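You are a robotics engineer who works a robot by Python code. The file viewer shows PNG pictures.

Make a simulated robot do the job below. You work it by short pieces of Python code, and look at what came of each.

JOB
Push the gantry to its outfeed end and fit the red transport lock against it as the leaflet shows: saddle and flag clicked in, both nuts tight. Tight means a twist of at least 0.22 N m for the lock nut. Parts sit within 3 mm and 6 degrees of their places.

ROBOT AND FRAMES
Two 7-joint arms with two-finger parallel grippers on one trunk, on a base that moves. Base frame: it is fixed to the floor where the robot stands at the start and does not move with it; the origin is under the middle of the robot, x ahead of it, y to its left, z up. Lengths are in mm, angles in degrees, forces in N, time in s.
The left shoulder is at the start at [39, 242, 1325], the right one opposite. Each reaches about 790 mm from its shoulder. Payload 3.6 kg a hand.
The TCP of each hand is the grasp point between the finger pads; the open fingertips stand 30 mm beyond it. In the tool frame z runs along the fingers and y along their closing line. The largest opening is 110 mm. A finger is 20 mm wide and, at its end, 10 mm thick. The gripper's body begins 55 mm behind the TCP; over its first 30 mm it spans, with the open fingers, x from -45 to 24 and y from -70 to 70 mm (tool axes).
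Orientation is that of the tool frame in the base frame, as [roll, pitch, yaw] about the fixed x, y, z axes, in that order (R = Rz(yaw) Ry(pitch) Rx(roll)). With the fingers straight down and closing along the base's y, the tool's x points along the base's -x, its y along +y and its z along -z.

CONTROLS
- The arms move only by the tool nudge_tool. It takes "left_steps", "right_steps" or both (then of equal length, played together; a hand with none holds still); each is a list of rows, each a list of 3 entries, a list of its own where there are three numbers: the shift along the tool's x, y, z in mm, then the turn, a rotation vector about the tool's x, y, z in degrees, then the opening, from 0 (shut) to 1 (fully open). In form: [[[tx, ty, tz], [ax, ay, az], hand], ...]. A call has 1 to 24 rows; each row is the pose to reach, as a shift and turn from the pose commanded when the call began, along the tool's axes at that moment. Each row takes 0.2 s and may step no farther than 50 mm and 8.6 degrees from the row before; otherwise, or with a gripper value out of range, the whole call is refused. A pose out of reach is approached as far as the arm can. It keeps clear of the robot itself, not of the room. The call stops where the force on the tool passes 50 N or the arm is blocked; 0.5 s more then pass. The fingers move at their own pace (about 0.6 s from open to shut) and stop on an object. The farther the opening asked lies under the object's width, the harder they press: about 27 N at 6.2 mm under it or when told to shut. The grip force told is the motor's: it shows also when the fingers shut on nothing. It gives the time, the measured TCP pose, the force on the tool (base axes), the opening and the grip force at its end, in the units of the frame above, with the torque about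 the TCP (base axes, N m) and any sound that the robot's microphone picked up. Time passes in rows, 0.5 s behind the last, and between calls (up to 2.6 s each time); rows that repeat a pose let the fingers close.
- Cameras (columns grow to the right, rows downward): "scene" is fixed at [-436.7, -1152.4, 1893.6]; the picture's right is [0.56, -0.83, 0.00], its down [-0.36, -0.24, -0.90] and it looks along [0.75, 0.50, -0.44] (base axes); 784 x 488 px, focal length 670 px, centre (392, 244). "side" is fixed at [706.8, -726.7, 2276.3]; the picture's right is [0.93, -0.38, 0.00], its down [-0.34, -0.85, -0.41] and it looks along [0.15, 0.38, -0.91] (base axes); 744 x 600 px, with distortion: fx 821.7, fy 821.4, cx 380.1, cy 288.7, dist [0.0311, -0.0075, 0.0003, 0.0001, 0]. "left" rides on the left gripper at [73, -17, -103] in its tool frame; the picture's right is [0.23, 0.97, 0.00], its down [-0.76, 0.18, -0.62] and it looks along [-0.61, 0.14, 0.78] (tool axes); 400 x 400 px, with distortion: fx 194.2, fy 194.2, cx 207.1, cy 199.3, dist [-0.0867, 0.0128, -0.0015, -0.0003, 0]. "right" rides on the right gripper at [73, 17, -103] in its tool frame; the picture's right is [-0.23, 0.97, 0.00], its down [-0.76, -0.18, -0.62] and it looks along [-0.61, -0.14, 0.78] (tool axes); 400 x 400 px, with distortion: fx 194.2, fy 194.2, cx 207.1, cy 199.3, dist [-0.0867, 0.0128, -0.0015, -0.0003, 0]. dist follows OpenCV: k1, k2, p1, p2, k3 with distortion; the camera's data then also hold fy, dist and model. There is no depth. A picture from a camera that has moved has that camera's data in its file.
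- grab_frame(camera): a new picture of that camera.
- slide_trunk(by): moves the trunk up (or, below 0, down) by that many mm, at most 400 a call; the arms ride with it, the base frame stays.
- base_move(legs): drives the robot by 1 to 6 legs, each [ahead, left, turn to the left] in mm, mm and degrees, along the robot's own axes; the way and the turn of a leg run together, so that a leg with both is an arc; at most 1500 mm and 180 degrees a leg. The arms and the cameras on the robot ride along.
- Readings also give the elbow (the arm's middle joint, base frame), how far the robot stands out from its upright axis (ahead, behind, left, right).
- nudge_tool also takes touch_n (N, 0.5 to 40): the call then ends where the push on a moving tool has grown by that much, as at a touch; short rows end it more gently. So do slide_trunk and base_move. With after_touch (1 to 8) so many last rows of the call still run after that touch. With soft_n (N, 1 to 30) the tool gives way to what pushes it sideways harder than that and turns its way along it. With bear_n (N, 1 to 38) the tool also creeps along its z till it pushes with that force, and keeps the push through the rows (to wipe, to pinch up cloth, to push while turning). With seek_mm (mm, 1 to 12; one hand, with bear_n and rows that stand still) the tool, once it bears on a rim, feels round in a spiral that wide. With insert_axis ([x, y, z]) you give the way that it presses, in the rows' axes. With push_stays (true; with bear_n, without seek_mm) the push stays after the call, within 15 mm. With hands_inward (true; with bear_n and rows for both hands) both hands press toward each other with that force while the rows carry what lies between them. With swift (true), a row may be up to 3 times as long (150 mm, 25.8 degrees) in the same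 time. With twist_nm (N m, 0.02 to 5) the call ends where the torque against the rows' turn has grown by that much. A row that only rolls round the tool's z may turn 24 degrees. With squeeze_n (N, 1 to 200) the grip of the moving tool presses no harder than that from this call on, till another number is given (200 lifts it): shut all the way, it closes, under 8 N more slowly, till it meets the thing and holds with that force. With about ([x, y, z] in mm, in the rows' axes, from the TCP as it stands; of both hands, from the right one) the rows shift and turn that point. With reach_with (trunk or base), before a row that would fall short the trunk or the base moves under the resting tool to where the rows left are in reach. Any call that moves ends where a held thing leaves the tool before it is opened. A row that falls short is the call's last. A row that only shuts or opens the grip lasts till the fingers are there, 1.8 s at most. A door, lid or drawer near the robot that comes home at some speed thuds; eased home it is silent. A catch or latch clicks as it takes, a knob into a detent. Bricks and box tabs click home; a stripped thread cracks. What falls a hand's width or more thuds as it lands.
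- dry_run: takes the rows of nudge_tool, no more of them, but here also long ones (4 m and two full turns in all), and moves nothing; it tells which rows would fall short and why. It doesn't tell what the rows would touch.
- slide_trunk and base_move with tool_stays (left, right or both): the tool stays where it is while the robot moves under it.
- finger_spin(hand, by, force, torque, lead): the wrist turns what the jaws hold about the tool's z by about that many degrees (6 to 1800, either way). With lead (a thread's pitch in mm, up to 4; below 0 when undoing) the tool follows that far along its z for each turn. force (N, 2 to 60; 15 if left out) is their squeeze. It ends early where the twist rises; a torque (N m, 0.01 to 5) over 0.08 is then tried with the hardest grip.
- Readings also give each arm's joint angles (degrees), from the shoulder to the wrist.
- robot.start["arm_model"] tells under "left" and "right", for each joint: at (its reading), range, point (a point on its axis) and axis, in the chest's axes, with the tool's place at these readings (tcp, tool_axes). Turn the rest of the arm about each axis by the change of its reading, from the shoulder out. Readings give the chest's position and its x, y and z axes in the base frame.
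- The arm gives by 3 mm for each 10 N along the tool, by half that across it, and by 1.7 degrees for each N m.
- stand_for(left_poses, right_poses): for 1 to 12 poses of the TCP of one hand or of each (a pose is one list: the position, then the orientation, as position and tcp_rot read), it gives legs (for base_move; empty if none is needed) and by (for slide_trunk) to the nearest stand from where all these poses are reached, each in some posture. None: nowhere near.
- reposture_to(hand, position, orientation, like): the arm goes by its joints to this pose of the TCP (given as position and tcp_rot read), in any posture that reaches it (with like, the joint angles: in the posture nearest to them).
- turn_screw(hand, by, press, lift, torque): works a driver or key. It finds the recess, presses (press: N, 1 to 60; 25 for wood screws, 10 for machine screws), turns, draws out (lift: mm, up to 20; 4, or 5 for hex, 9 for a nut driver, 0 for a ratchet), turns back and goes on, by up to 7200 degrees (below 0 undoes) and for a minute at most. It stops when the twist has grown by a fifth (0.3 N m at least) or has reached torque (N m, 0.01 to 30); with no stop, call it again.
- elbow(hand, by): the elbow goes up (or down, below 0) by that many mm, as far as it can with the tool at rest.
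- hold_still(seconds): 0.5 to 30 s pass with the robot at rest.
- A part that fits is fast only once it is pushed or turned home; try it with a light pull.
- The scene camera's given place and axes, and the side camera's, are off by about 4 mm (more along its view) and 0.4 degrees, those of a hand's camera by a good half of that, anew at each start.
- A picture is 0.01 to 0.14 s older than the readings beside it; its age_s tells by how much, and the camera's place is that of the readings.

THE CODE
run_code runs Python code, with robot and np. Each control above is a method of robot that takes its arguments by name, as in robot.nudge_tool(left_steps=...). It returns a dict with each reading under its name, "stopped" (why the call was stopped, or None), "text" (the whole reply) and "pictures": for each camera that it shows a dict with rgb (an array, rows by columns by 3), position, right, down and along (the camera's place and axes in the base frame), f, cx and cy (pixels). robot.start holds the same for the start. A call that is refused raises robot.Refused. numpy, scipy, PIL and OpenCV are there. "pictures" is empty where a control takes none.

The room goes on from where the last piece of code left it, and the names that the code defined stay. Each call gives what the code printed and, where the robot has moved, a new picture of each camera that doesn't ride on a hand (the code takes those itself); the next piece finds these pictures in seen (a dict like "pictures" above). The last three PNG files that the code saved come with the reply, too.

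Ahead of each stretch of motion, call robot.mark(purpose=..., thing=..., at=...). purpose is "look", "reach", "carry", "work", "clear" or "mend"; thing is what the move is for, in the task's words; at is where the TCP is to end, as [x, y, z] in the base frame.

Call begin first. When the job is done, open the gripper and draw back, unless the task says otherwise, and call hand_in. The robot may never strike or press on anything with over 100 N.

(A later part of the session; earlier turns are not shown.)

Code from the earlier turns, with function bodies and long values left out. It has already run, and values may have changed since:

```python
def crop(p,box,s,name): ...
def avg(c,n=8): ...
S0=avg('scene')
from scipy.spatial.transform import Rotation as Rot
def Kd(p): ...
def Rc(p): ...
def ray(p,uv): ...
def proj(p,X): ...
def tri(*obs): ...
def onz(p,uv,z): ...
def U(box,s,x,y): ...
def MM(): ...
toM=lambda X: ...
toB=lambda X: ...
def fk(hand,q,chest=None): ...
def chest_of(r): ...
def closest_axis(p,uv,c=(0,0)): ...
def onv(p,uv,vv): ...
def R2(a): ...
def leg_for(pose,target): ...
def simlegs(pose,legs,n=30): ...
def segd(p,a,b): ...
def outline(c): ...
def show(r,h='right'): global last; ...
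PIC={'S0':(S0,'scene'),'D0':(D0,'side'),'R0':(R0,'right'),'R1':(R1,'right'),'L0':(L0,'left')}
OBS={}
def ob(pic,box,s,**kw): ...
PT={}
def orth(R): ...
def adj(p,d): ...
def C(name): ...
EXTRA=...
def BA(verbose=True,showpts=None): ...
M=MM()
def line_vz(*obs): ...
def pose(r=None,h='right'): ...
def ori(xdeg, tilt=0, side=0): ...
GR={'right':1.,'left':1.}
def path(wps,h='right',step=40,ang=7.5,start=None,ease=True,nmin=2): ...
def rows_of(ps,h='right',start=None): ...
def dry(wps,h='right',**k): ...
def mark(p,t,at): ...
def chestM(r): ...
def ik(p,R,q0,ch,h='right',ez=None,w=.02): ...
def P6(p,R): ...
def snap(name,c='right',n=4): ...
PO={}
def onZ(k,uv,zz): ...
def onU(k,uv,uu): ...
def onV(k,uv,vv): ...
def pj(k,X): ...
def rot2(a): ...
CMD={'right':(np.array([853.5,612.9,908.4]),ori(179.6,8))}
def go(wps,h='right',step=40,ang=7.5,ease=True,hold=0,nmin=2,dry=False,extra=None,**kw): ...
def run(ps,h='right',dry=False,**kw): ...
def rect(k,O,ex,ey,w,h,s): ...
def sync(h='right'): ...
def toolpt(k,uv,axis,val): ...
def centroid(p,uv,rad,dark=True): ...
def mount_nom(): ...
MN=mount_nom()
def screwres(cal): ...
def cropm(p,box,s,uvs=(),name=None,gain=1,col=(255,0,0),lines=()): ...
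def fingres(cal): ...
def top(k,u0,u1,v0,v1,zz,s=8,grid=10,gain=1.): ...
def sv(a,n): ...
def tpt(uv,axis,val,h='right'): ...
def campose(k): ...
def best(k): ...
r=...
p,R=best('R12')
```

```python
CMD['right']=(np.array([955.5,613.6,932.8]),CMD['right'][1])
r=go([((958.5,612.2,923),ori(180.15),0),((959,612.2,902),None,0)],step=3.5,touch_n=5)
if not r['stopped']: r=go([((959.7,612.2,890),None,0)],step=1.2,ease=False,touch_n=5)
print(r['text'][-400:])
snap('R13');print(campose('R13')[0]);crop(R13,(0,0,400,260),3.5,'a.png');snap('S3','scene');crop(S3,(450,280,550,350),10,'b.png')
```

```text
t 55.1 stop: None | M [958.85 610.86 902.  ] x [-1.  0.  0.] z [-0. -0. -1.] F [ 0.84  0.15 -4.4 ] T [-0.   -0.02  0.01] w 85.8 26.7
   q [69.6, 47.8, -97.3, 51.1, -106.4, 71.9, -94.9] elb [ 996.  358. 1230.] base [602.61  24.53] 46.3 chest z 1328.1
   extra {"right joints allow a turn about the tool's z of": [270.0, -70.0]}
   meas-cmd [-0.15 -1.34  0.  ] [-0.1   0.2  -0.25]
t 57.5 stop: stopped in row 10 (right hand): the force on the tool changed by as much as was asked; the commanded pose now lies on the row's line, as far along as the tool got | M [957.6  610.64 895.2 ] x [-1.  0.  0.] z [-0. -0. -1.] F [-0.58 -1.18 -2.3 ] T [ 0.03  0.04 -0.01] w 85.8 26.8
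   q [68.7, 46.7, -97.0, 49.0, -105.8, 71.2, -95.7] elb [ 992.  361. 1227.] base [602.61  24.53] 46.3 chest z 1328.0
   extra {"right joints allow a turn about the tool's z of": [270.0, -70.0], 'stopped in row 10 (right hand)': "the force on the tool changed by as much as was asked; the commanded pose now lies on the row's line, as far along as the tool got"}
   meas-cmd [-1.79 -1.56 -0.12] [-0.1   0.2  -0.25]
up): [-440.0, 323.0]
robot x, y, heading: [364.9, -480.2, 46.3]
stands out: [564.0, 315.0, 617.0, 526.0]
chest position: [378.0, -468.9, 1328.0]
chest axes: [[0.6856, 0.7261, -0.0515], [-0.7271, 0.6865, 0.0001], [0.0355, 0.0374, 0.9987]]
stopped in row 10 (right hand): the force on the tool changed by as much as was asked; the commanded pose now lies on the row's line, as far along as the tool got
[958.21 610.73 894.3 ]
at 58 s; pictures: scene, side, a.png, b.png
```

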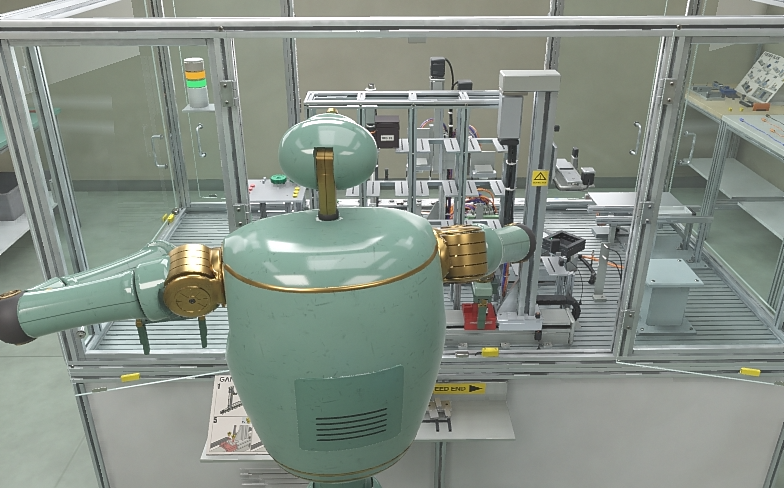

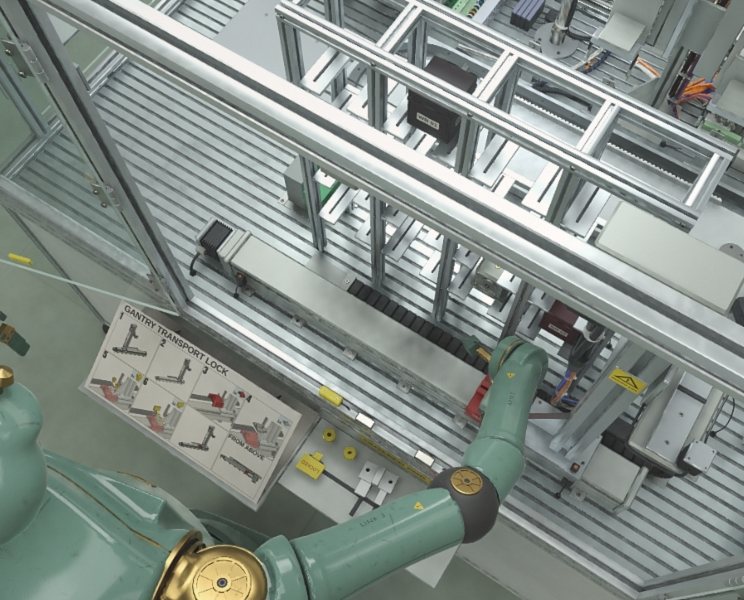

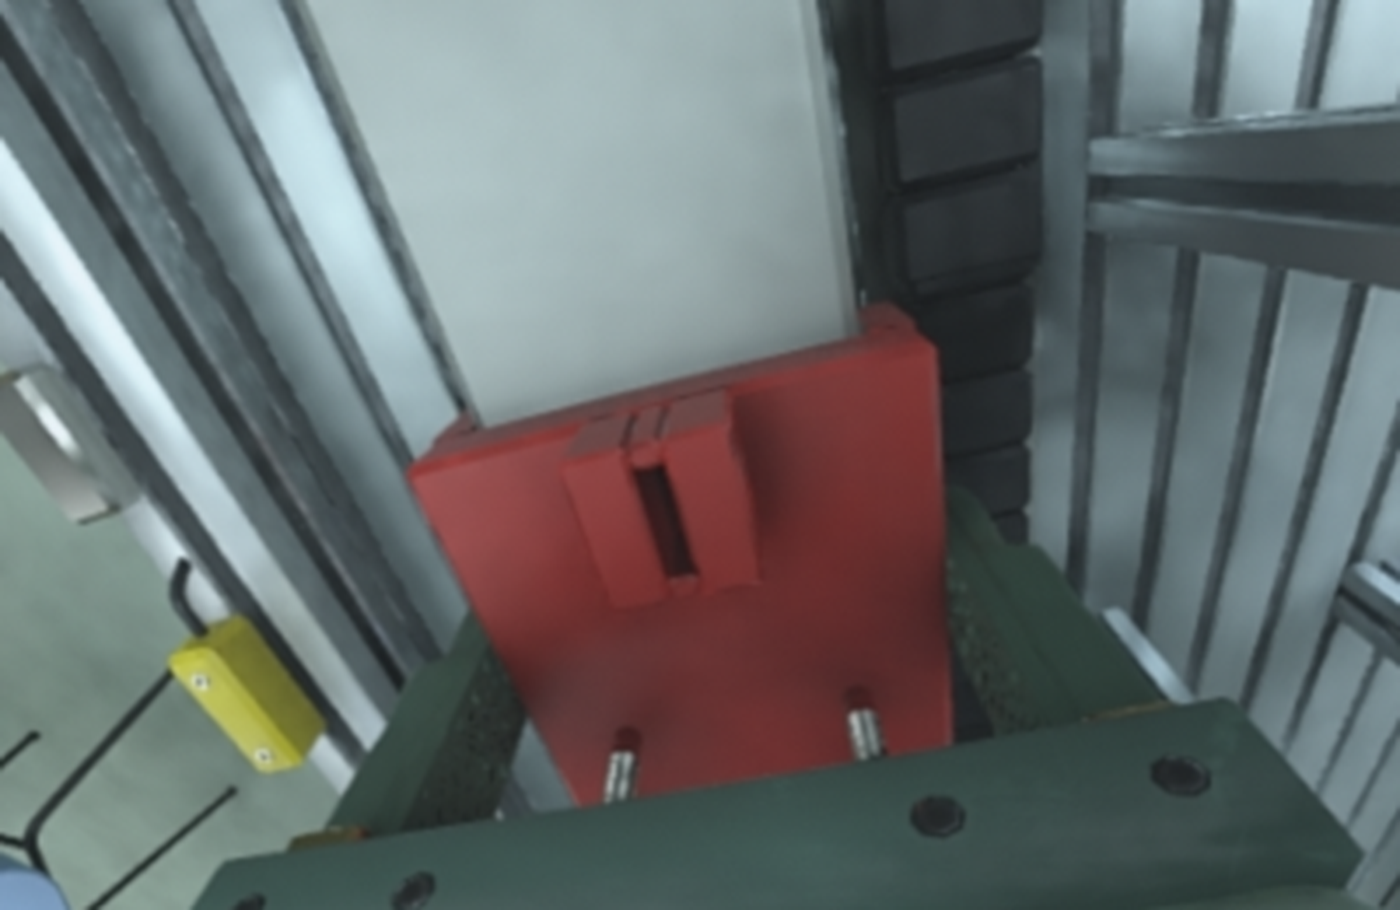

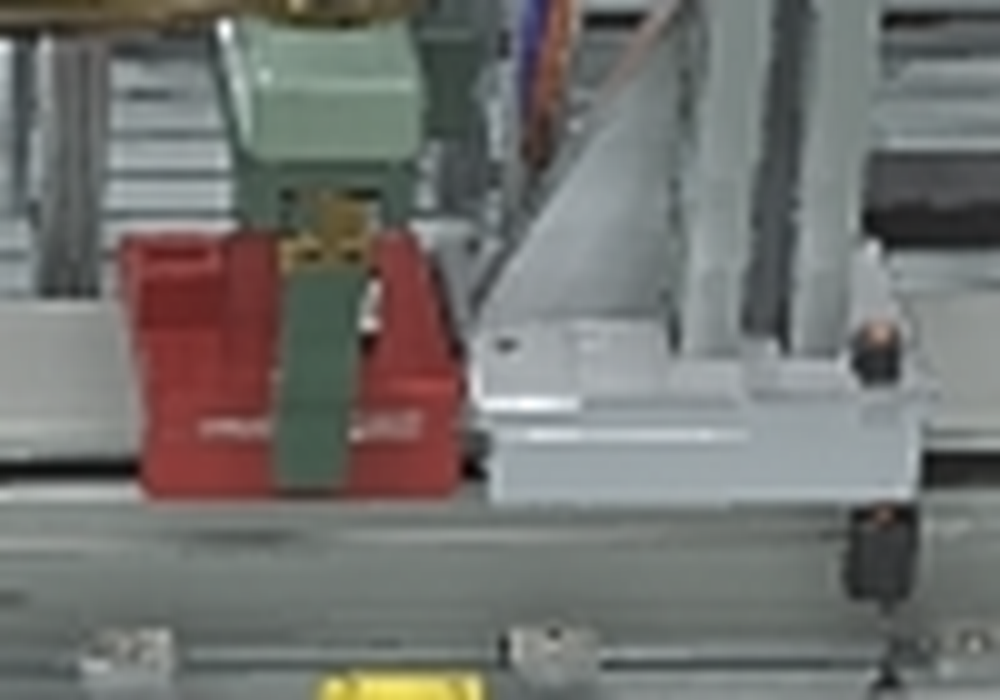

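```python
mark('work','saddle',(961,612,892))
c=CMD['right'][0]
r=go([(c+[1.5,1.2,.6],None,0),(c+[9,1.2,.6],None,0)],step=.8,ease=False,touch_n=4)
print(r['text'][-300:])
snap('R14');print(campose('R14')[0]);snap('S3','scene');crop(S3,(450,280,550,350),10,'b.png')
sv(np.hstack([top('R14',880,950,555,670,zz,8,gain=1.3) for zz in(873,887.5)]),'a.png')
```

```text
t 58.8 stop: stopped in row 4 (right hand): the force on the tool changed by as much as was asked; the commanded pose now lies on the row's line, as far along as the tool got | M [958.01 610.71 895.5 ] x [-1. -0.  0.] z [-0. -0. -1.] F [-1.34 -1.75 -4.9 ] T [-0.    0.01  0.03] w 85.8 27.2
   q [68.7, 46.7, -97.0, 48.9, -105.8, 71.3, -95.9] elb [ 991.  361. 1229.] base [602.61  24.53] 46.4 chest z 1328.0
   extra {"right joints allow a turn about the tool's z of": [270.0, -70.0], 'stopped in row 4 (right hand)': "the force on the tool changed by as much as was asked; the commanded pose now lies on the row's line, as far along as the tool got"}
   meas-cmd [-1.38 -1.49  0.18] [-0.2   0.2  -0.05]
26.0]
chest position: [378.2, -468.7, 1328.0]
chest axes: [[0.6855, 0.7262, -0.0518], [-0.7272, 0.6864, 0.0001], [0.0356, 0.0375, 0.9987]]
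stopped in row 4 (right hand): the force on the tool changed by as much as was asked; the commanded pose now lies on the row's line, as far along as the tool got
[958.7  610.91 894.54]
at 59 s; pictures: scene, side, b.png, a.png
```

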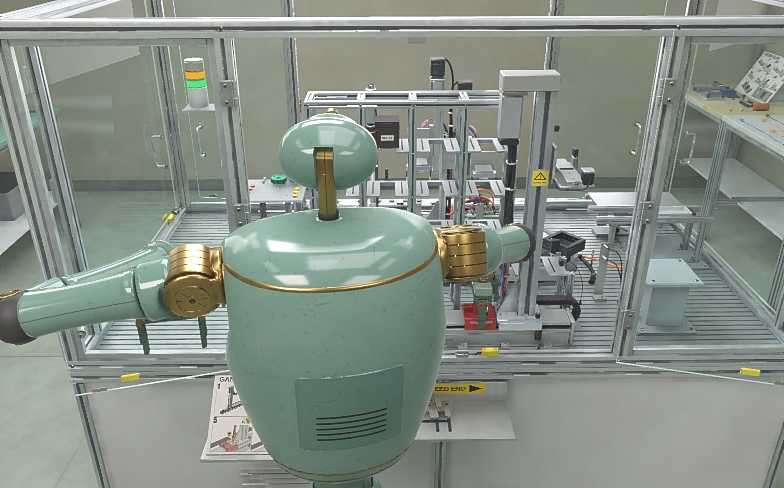

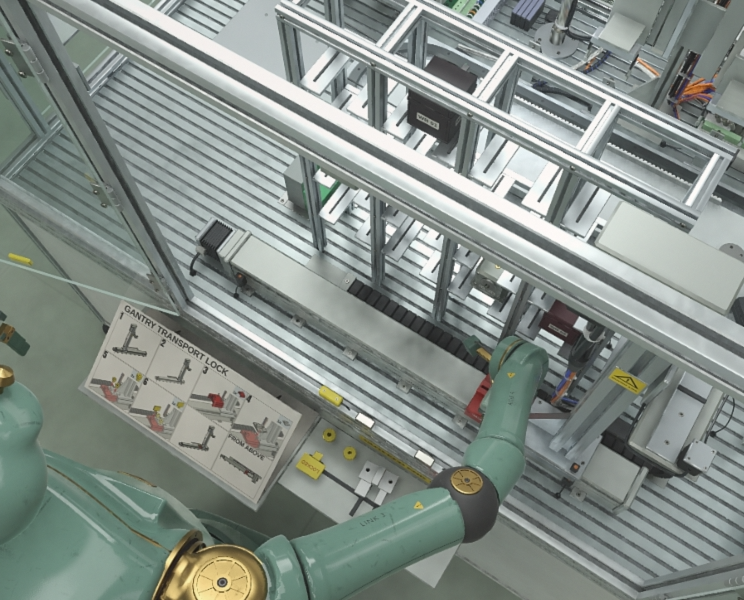

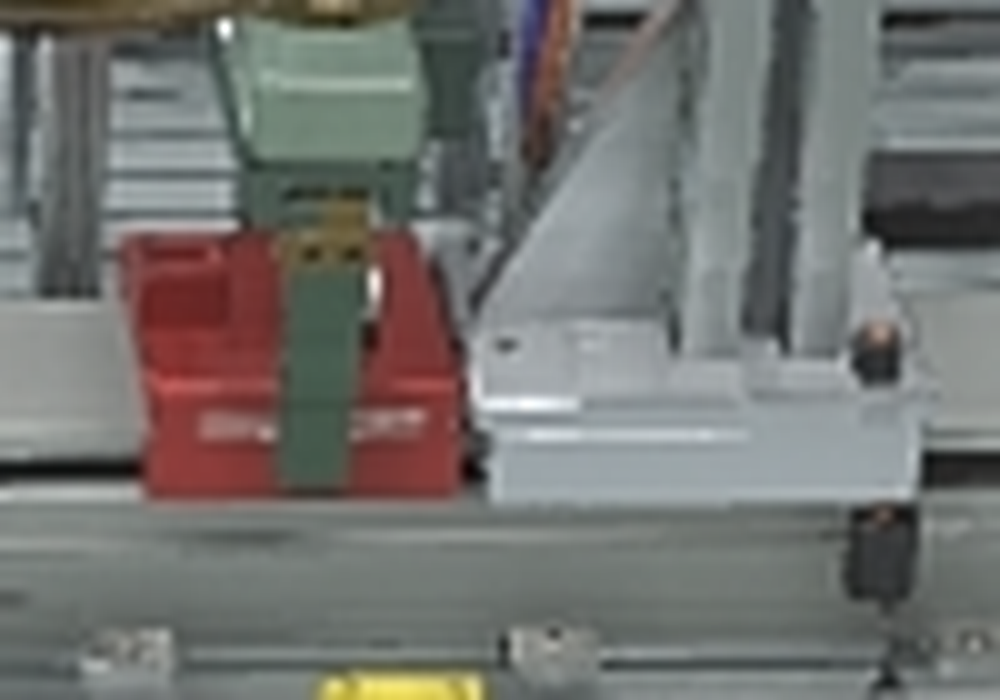

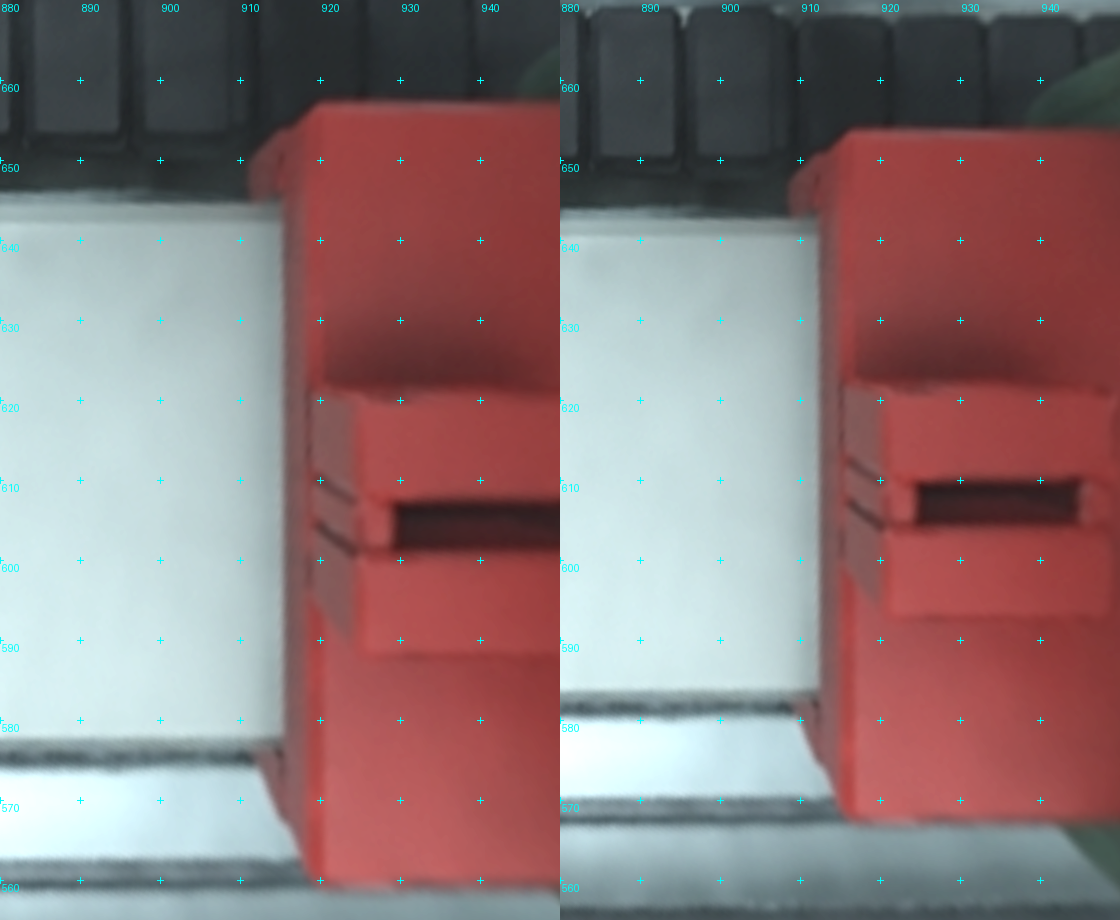

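```python
CMD['right']=(np.array([958.5,611,895.3]),CMD['right'][1]);c=CMD['right'][0]
r=go([(c+[0.3,0,-16],None,0)],step=1.3,ease=False,touch_n=32)
print(r['text'][-300:])
snap('R15');print(campose('R15')[0]);snap('S3','scene');crop(S3,(450,280,550,350),10,'b.png')
crop(R15,(0,0,400,260),3.5,'a.png')
```

```text
t 61.9 stop: None | M [958.31 610.26 889.8 ] x [-1.   -0.    0.01] z [-0.01 -0.   -1.  ] F [-0.08 -8.85 20.5 ] T [-0.1  -0.05  0.05] w 85.6 26.6
   q [67.6, 45.1, -96.4, 45.7, -104.7, 70.7, -97.7] elb [ 988.  362. 1218.] base [602.61  24.53] 46.3 chest z 1327.4
   extra {"right joints allow a turn about the tool's z of": [270.0, -70.0], 'heard': 'snap'}
   meas-cmd [-0.49 -0.74 10.5 ] [-0.    0.3  -0.05]
l's z of: [270.0, -70.0]
trunk travel left (down, up): [-440.0, 323.0]
robot x, y, heading: [364.9, -480.2, 46.3]
stands out: [563.0, 315.0, 619.0, 523.0]
chest position: [373.3, -468.8, 1327.4]
chest axes: [[0.6857, 0.7262, -0.0493], [-0.7272, 0.6865, -0.0016], [0.0327, 0.0369, 0.9988]]
heard: snap
[958.28 612.1  889.76]
at 62 s; pictures: scene, side, b.png, a.png
```

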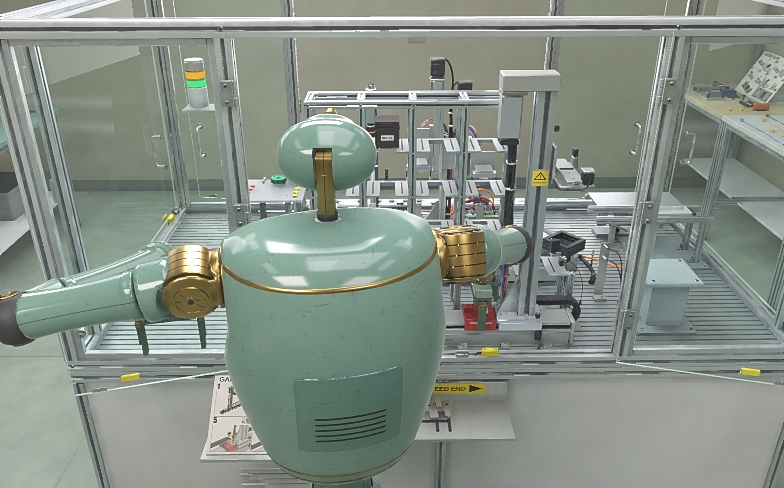

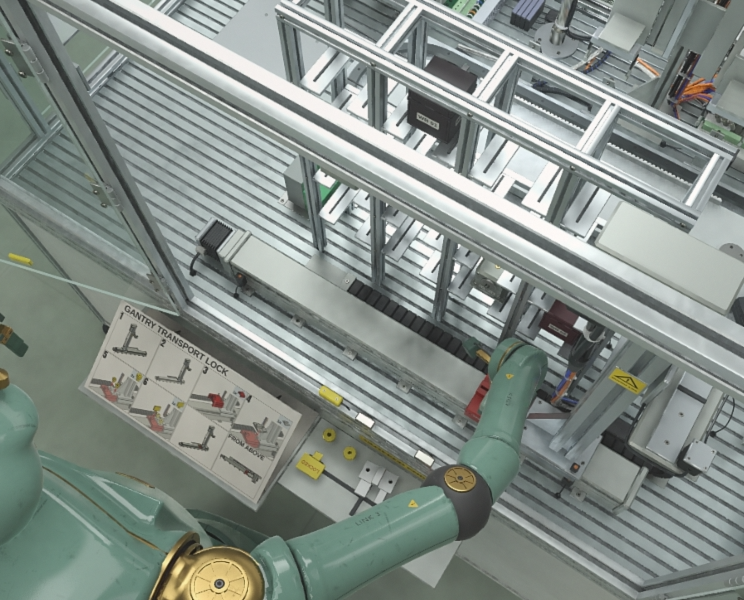

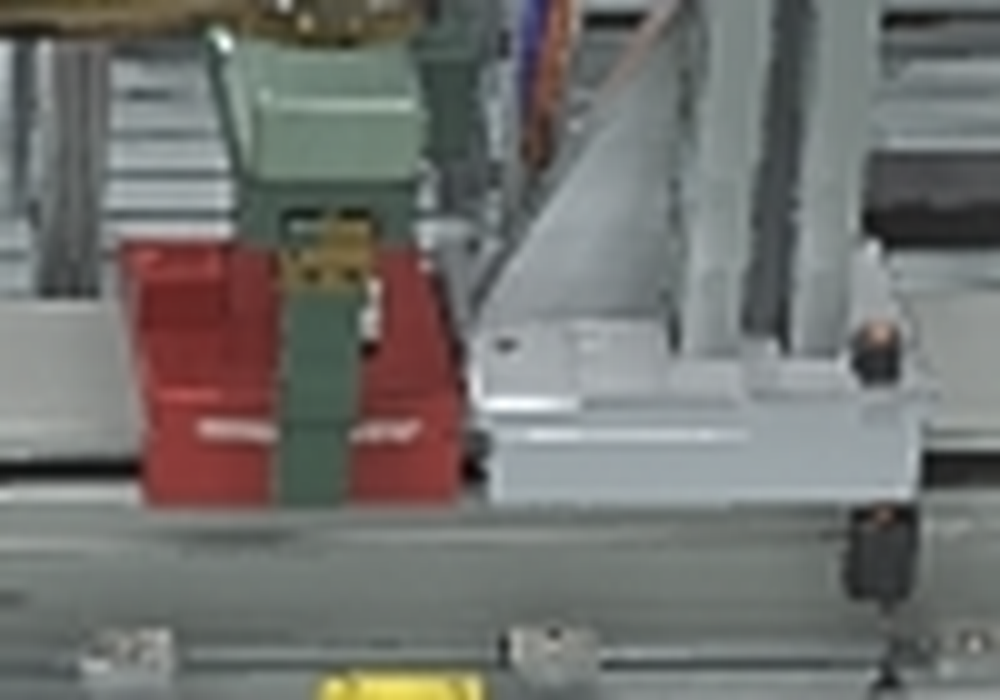

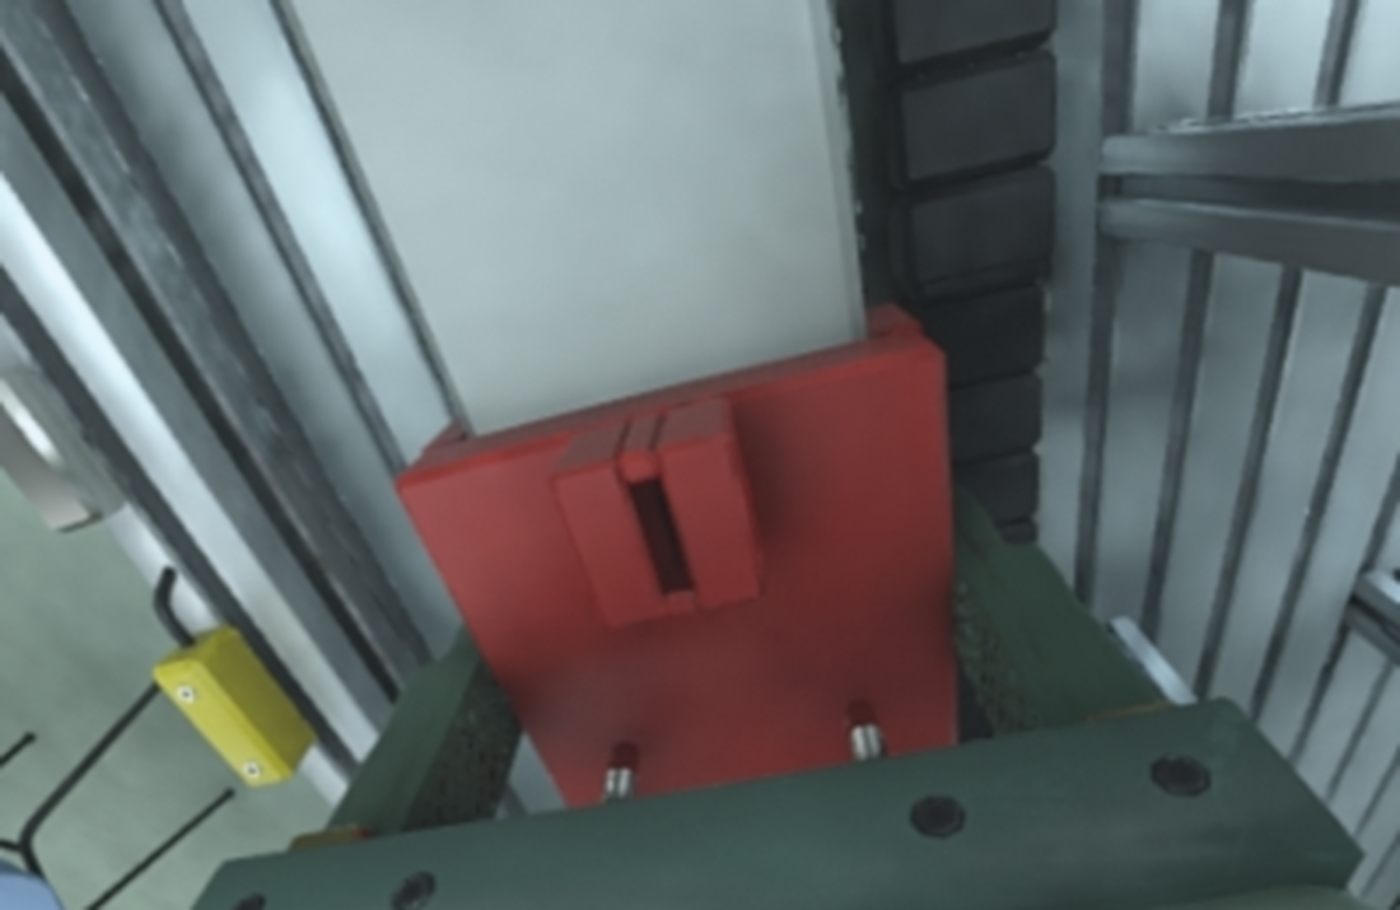

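```python
r=go([((958.5,611,895),None,0)],step=3,hold=2)
print(r['text'][-200:])
```

```text
t 63.8 stop: None | M [958.31 610.26 889.8 ] x [-1.   -0.    0.01] z [-0.01 -0.   -1.  ] F [ -3.25  -2.73 -16.4 ] T [ 0.38 -0.07 -0.17] w 85.9 26.6
   q [68.0, 46.4, -96.8, 48.4, -105.5, 70.4, -95.9] elb [ 992.  360. 1224.] base [602.53  24.59] 46.4 chest z 1327.2
   extra {'left_mean force': [-0.27, -0.19, 0.1], 'right_mean force': [-4.4, 0.87, -15.08], "right joints allow a turn about the tool's z of": [270.0, -70.0]}
   meas-cmd [-0.19 -0.74 -5.2 ] [-0.1   0.3  -0.05]
ing: [364.9, -480.1, 46.4]
stands out: [563.0, 315.0, 617.0, 526.0]
chest position: [378.1, -468.6, 1327.2]
chest axes: [[0.6854, 0.7263, -0.0525], [-0.7272, 0.6864, 0.0006], [0.0365, 0.0377, 0.9986]]
at 64 s; pictures: scene, side
```

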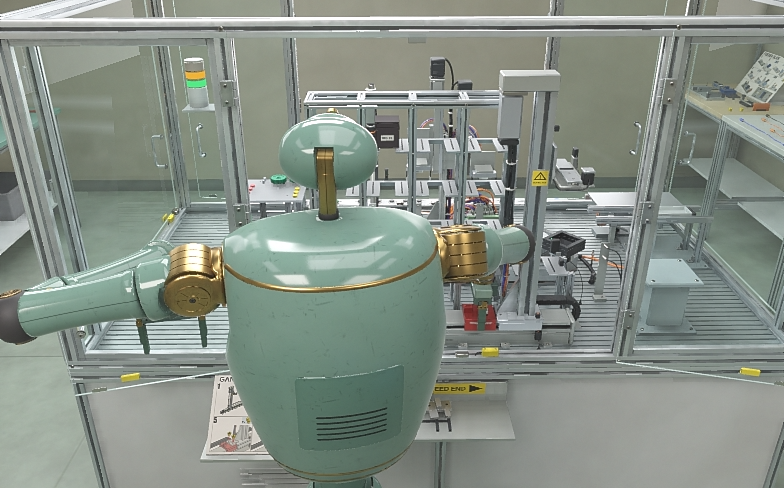

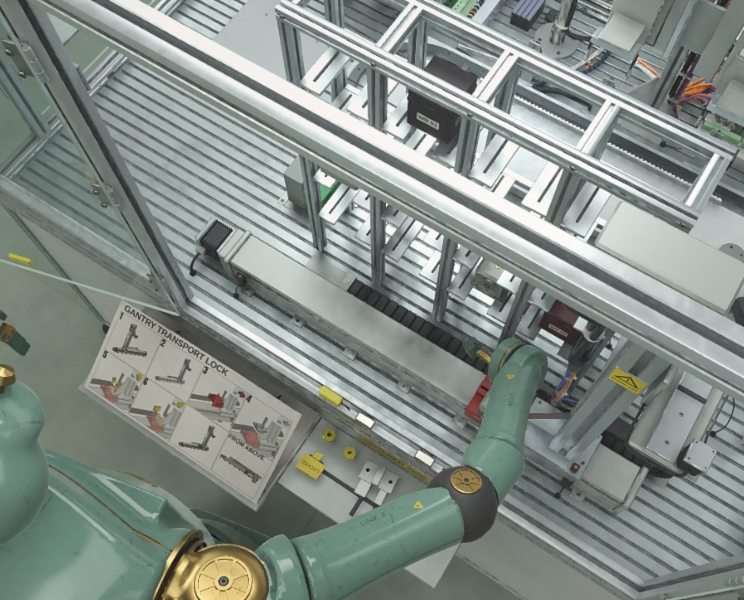

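```python
mark('clear','saddle',(958,606,960))
c,R=CMD['right']
ps=[(c+[0,0,-3],R,.92)]
GR['right']=.92
ps+=path([((958.5,611,925),None,.92),((958,604,960),None,.92)],step=25,start=(ps[0][0],R))
r=run(ps)
snap('R16');print(campose('R16')[0]);crop(R16,(0,0,400,260),3.5,'a.png');crop(R16,(140,70,290,225),7,'b.png')
```

```text
t 65.4 stop: None | M [959.51 604.3  960.8 ] x [-1.   -0.    0.01] z [-0.01 -0.   -1.  ] F [0.1  0.66 0.9 ] T [ 0.02 -0.02  0.01] w 100.8 0.1
   q [77.0, 54.9, -98.9, 63.7, -110.4, 78.3, -91.4] elb [1026.  349. 1266.] base [602.61  24.53] 46.3 chest z 1327.3
   extra {"right joints allow a turn about the tool's z of": [270.0, -80.0]}
   meas-cmd [1.51 0.3  0.8 ] [-0.1   0.3  -0.05]
[959.23 605.43 960.08]
at 65 s; pictures: scene, side, a.png, b.png
```

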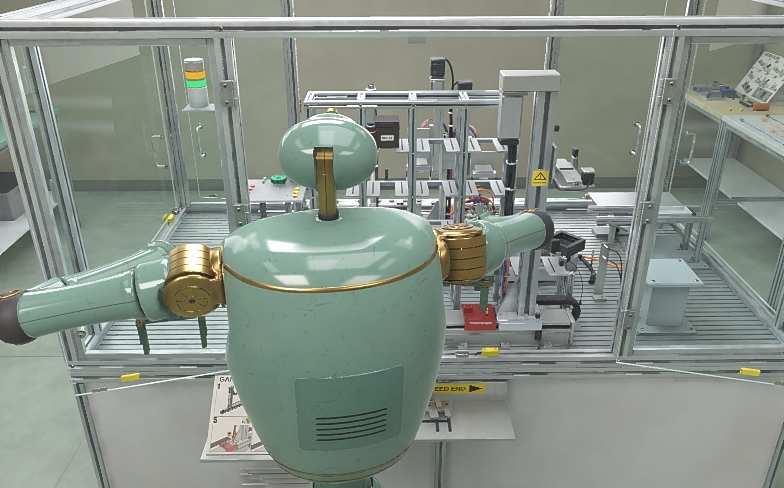

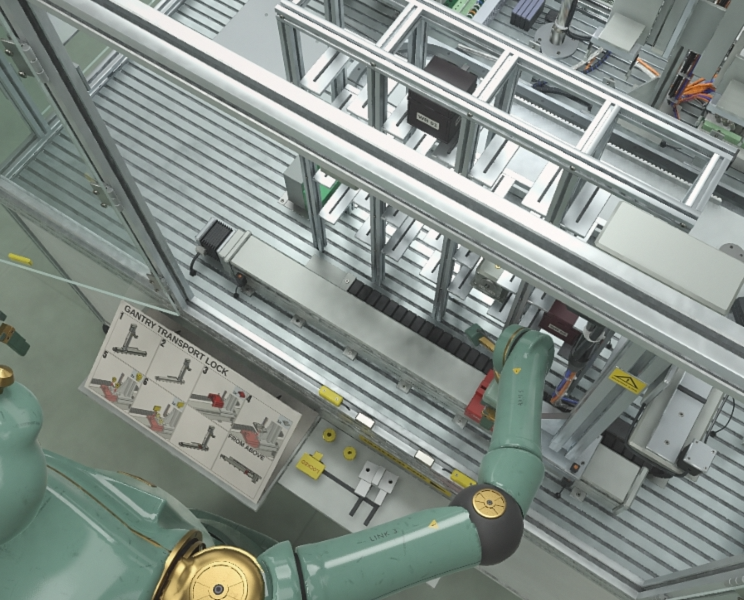

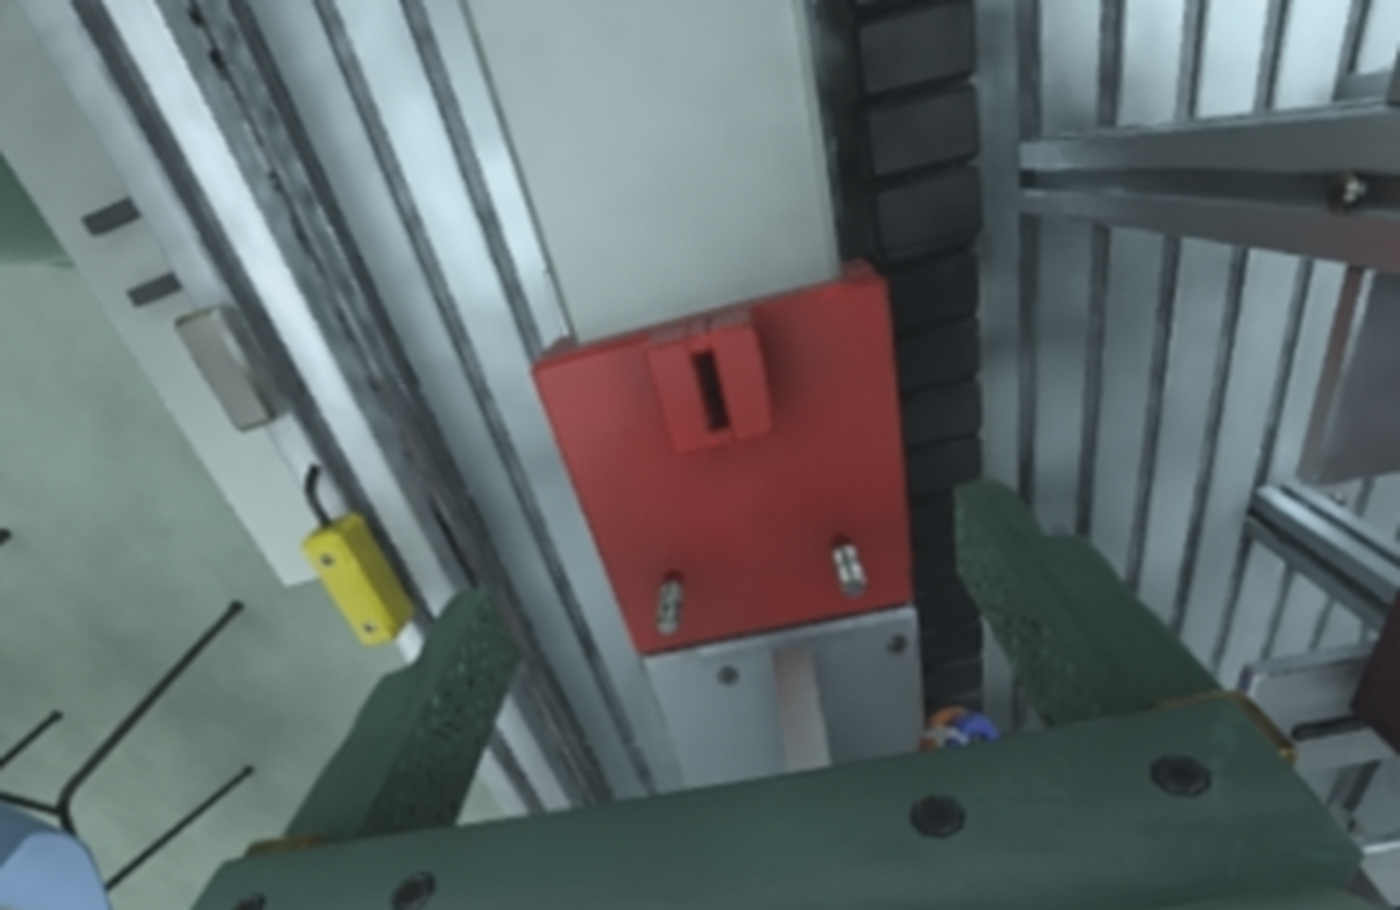

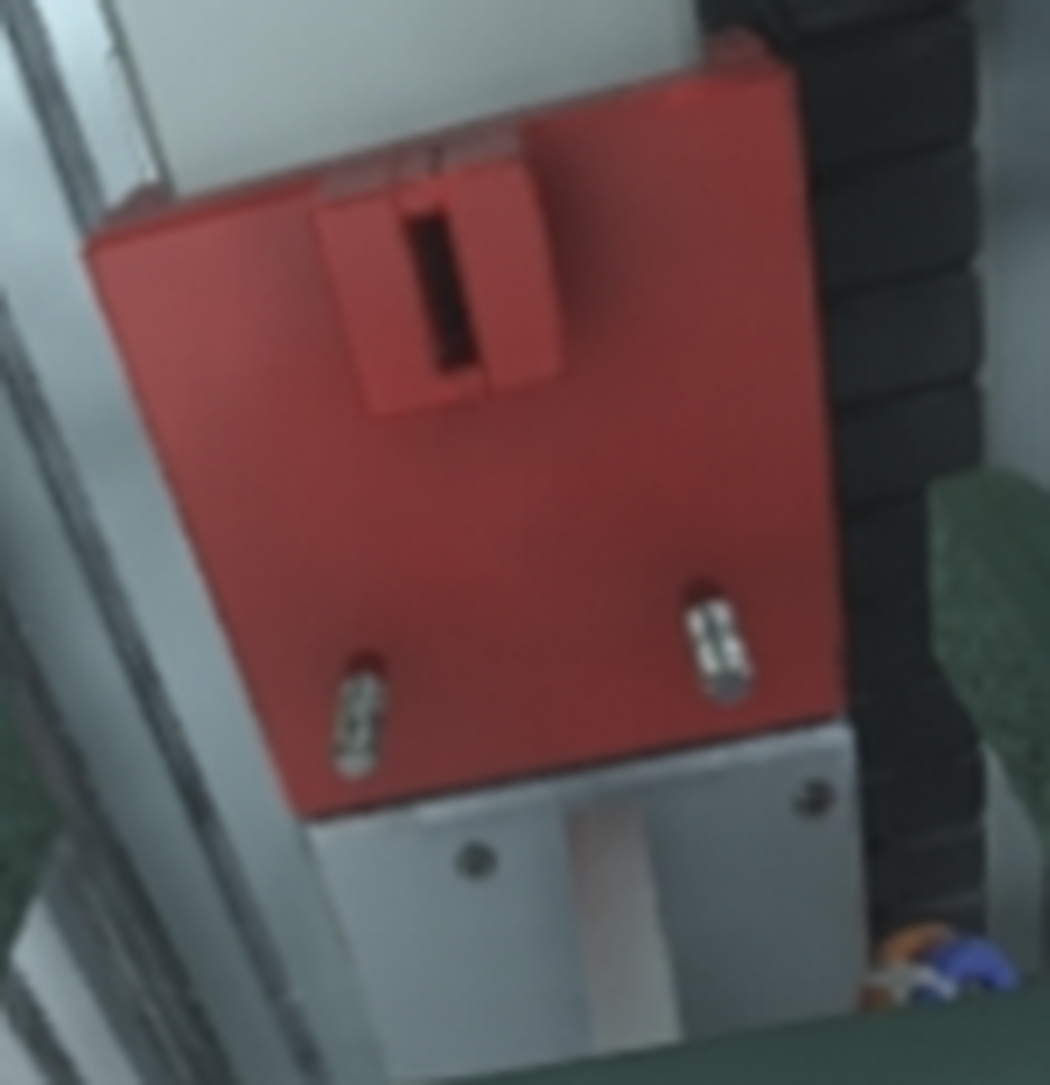

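```python
ob('R16',(140,70),7,csN=(476,861),csF=(814,798),stN=(355,759,.6),stF=(731,684,.6),slt=(440,292),s2NL=(82,255,.6),s2NR=(300,822,.6),s2FR=(848,710,.6),s2FL=(797,72,.6))
ob('R16',(0,0),3.5,yelRa=(327,559),yelRb=(369,628),trayNR=(285,588,.7))
ob('R15',(0,0),3.5,yelRa=(185,694),yelRb=(252,770),s2NL=(396,485,.6),s2FL=(946,352,.6),slt=(661,539))
ob('R10',(0,0),3.5,holeR=(763,82),sadNL=(484,418,.6),sadFL=(905,305,.6),sadNR=(619,730,.6),sadFR=(931,657,.6),slot=(707,443),studnear=(661,710,.6),studfar=(877,661,.6),bRF=(857,112,.6),bRN=(683,178),pRa=(507,119),pRb=(542,197),pRc=(641,61))
ob('R9',(0,0),3.5,bRF=(888,113,.6),bRN=(762,160),pRa=(644,117),pRb=(665,172),pRc=(737,78))
ob('R11',(0,0),3.5,holeR=(798,47),bRF=(918,91,.6),bRN=(695,172),pRa=(473,96),pRb=(514,196),pRc=(638,19))
ob('D0',(280,410),6,bRF=(712,402,.7),bRN=(661,499,.7),pRb=(602,572,.7),pRa=(565,550,.7),bLF=(526,304,.7),bLN=(472,399,.7),ribFL=(600,337,.7),ribFR=(637,350,.7),ribNL=(553,431,.7),ribNR=(584,449,.7),pLa=(447,492,.7),pLb=(503,521,.7))
ob('R1',(10,30),8,bLF=(948,636,.7),bLN=(908,497,.7),ribFL=(843,660,.7),ribFR=(802,666,.7),ribNL=(799,527,.7),ribNR=(755,533,.7),pLa=(853,390,.7),pLb=(772,404,.7),bRN=(681,541,.7))
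ob('S0',(370,370),8,ribFL=(518,224,.8),ribFR=(557,221,.8),ribNL=(535,294,.8),ribNR=(574,291,.8),bLF=(438,256,.8))
snap('S4','scene');snap('D4','side')
EXTRA.append(lambda P:[(P['ribFL'][2]-P[k][2])/.3 for k in('ribFR','ribNL','ribNR')]+[(P['holeR'][2]-P[k][2])/.3 for k in('bRF','bRN','bLF','bLN')]+[(P['s2NL'][2]-P['s2FL'][2])/.1])
BA(showpts=['s2','st','sl','cs','b','p','rib','hole','nut','sad','tray'])
zs=toM(PT['s2NL'])[2]+toM(PT['studnear'])[2]-toM(PT['sadNL'])[2]
for n in('stN','stF'): print(n,onZ('R16',OBS[('R16',n)][0],zs))
for n in('s2NR','s2FR'): print(n,onZ('R16',OBS[('R16',n)][0],toM(PT['s2NL'])[2]))
print('cable',toM(PT['tie']),onV('D3',U((490,330),7,573,288),650),'column',onZ('D3',U((490,330),7,412,822),885))
crop(S0,(212,315,310,415),11,'a.png')
p=np.array(robot.start['right_position']);R=Rot.from_euler('xyz',robot.start['right_tcp_rot'],degrees=True).as_matrix()
def box(c,A,h): 
    V=[c+A@(np.array(s)*h) for s in [(-1,-1,-1),(1,-1,-1),(1,1,-1),(-1,1,-1),(-1,-1,-1),(-1,-1,1),(1,-1,1),(1,-1,-1),(1,-1,1),(1,1,1),(1,1,-1),(1,1,1),(-1,1,1),(-1,1,-1),(-1,1,1),(-1,-1,1)]];return np.array(V)
A=Rc(MN).T;cb=box(MN['position']-A[:,2]*12,A,np.array([12,12,12]))
cropm(S0,(212,315,310,415),11,name='a.png',lines=[proj(C('S0'),p+cb@R.T),proj(C('S0'),p+box(np.array([0,0,-77]),np.eye(3),np.array([22,57,23]))@R.T)])
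```

```text
S0 rms 0.33 []
D0 rms 0.24 []
R0 rms 0.42 []
R1 rms 0.31 []
L0 rms 0.19 []
R2 rms 0.41 []
R3 rms 0.25 []
R4 rms 0.12 []
R5 rms 0.22 []
R7 rms 0.16 []
R8 rms 0.22 []
S2 rms 0.24 []
R9 rms 0.24 []
D3 rms 0.13 []
R10 rms 0.19 []
R11 rms 0.2 []
R15 rms 0.2 []
R16 rms 0.29 []
scene [ 0.13  0.32  0.21 -0.72  0.05  4.05] +- [0.1  0.1  0.08 3.15 3.25 2.69]
side [ 0.13 -0.06 -0.1   1.1   1.42  8.25] +- [0.11 0.1  0.08 2.75 2.79 1.87]
right [ 0.18 -0.2   0.    0.75  1.92  3.54] +- [0.09 0.08 0.05 0.28 0.3  0.45]
left [-0.01  0.08  0.04 -0.41  0.13 -0.47] +- [0.22 0.22 0.22 1.9  1.82 2.29]
bLF [799.59 431.47 712.09] +- [1.1 1.  1.1]
bLN [801.94 396.27 712.09] +- [1.1 1.  1.1]
bRF [865.57 437.82 712.1 ] +- [0.4 0.4 1.1]
bRN [868.97 402.73 712.09] +- [0.4 0.4 1.1]
csF [1017.03  648.46  886.26] +- [0.6 0.5 0.8]
csF0 [561.62 646.55 886.26] +- [0.7 0.8 0.8]
csN [1017.2   594.39  886.25] +- [0.5 0.6 0.8]
holeL [810.12 416.61 712.1 ] +- [0.7 0.6 1. ]
holeR [857.14 421.14 712.1 ] +- [0.4 0.4 1. ]
nut1 [712.66 430.46 722.46] +- [0.6 0.6 1.1]
nut2 [764.69 422.87 722.46] +- [0.6 0.6 1.1]
pLa [811.1  369.19 708.39] +- [1.2 1.  3.9]
pLb [831.29 370.5  714.68] +- [1.2 1.  3.6]
pRa [852.   373.22 712.9 ] +- [0.6 0.4 2.2]
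pRb [865.68 375.37 716.07] +- [0.5 0.4 2.4]
pRc [849.72 399.63 715.71] +- [0.5 0.5 3.3]
ribFL [826.52 433.88 722.42] +- [1.1 1.  1.4]
ribFR [838.91 435.88 722.43] +- [1.1 1.  1.5]
ribNL [829.72 400.18 722.39] +- [1.1 1.  1.5]
ribNR [841.7  400.83 722.42] +- [1.1 1.  1.5]
s2FL [916.68 655.49 884.33] +- [0.9 0.5 2.5]
s2NL [916.91 567.31 884.33] +- [0.8 1.2 2.5]
sadFL [898.07 438.76 731.67] +- [0.5 0.4 1. ]
sadFR [983.5  439.96 731.67] +- [0.7 0.6 1. ]
sadNL [899.06 352.86 731.68] +- [0.5 0.5 0.9]
sadNR [984.18 354.06 731.69] +- [0.5 0.7 0.9]
slot [909.05 395.66 751.43] +- [0.4 0.4 1.2]
slt [927.26 611.08 904.75] +- [0.4 0.9 2.1]
studfar [960.17 420.4  758.22] +- [0.6 0.5 0.9]
studnear [960.37 372.49 758.21] +- [0.5 0.6 0.9]
trayNR [1024.18  308.09  695.34] +- [0.7 0.9 1.4]
stN [979.74 586.68 910.86]
stF [979.56 635.92 910.86]
s2NR [1004.8   568.54  884.33]
s2FR [1003.5   655.05  884.33]
cable [1032.61  646.66  980.95] [1032.01  650.   1078.64] column [1067.2   587.25  885.  ]
at 65 s; pictures: a.png
```

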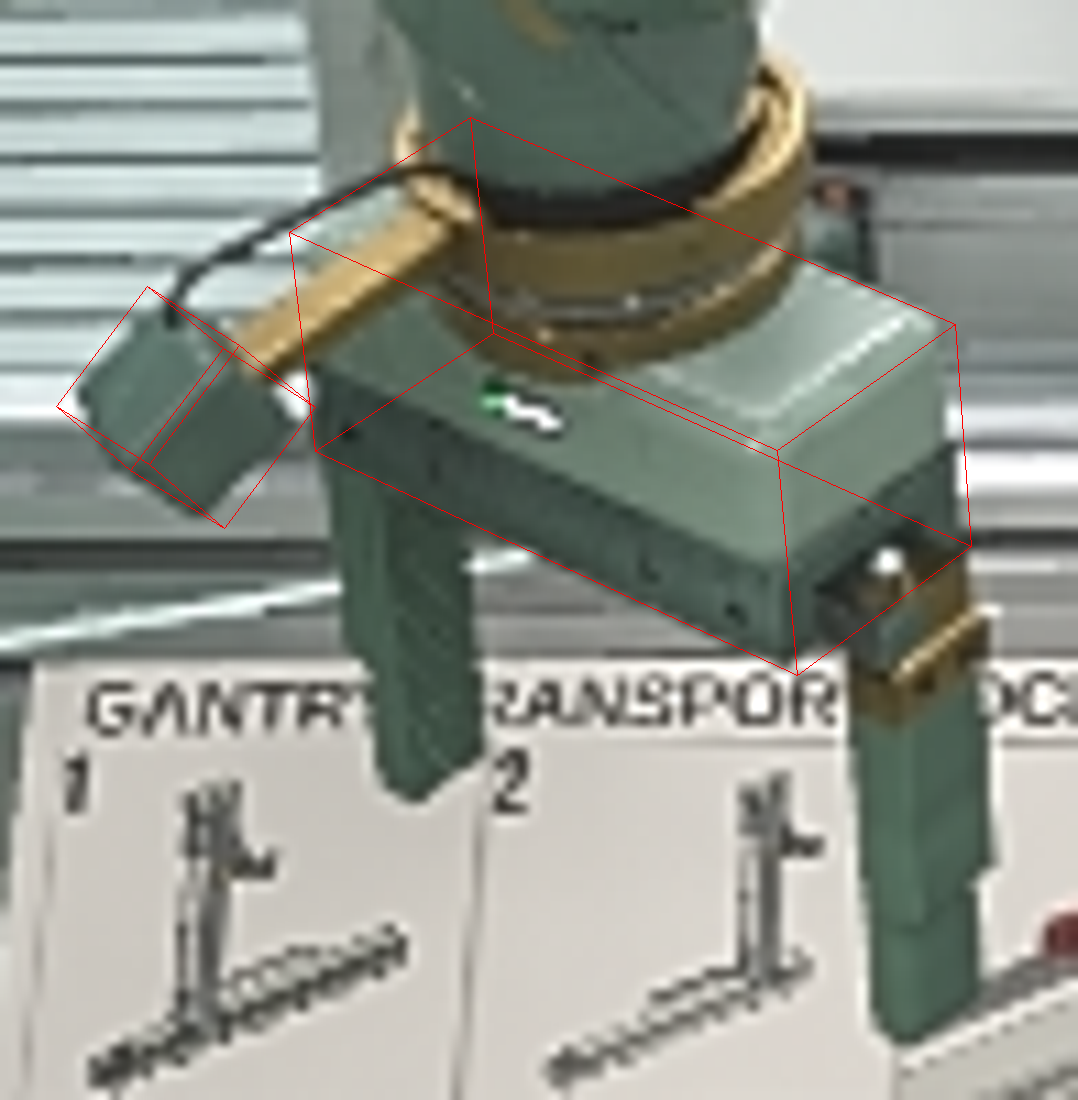

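```python
p,R=best('R16')
def circ(c,rad,n=40): a=np.linspace(0,2*np.pi,n);return np.array(c)+np.c_[rad*np.cos(a),rad*np.sin(a),0*a]
cropm(D4,(450,290,640,470),6,pj('D4',[p+[0,0,190],(1032,647,981),(1032,650,1079)]),'a.png',lines=[pj('D4',circ(p+[0,0,190],40)),pj('D4',p+box(np.array([-33,0,-72]),np.eye(3),np.array([12,17,17]))@R.T)])
X,e=tri((C('S0'),U((280,50),4,245,757)),(adj(C('D3'),np.r_[0,0,0,Rc(C('D3'))@toB([-457,0,0])]),U((490,330),7,573,288)));print('sleeve bottom',toM(X)+[457,0,0],e)
X,e=tri((C('S0'),U((280,50),4,228,561)),(adj(C('D3'),np.r_[0,0,0,Rc(C('D3'))@toB([-457,0,0])]),U((490,330),7,700,72)));print('sleeve tie front',toM(X)+[457,0,0],e)
cropm(S4,(440,220,560,350),8,name='b.png')
```

```text
sleeve bottom [1030.98  640.54 1101.75] [0.41, 0.41]
sleeve tie front [1026.22  631.48 1248.75] [1.48, 1.48]
at 65 s; pictures: a.png, b.png
```

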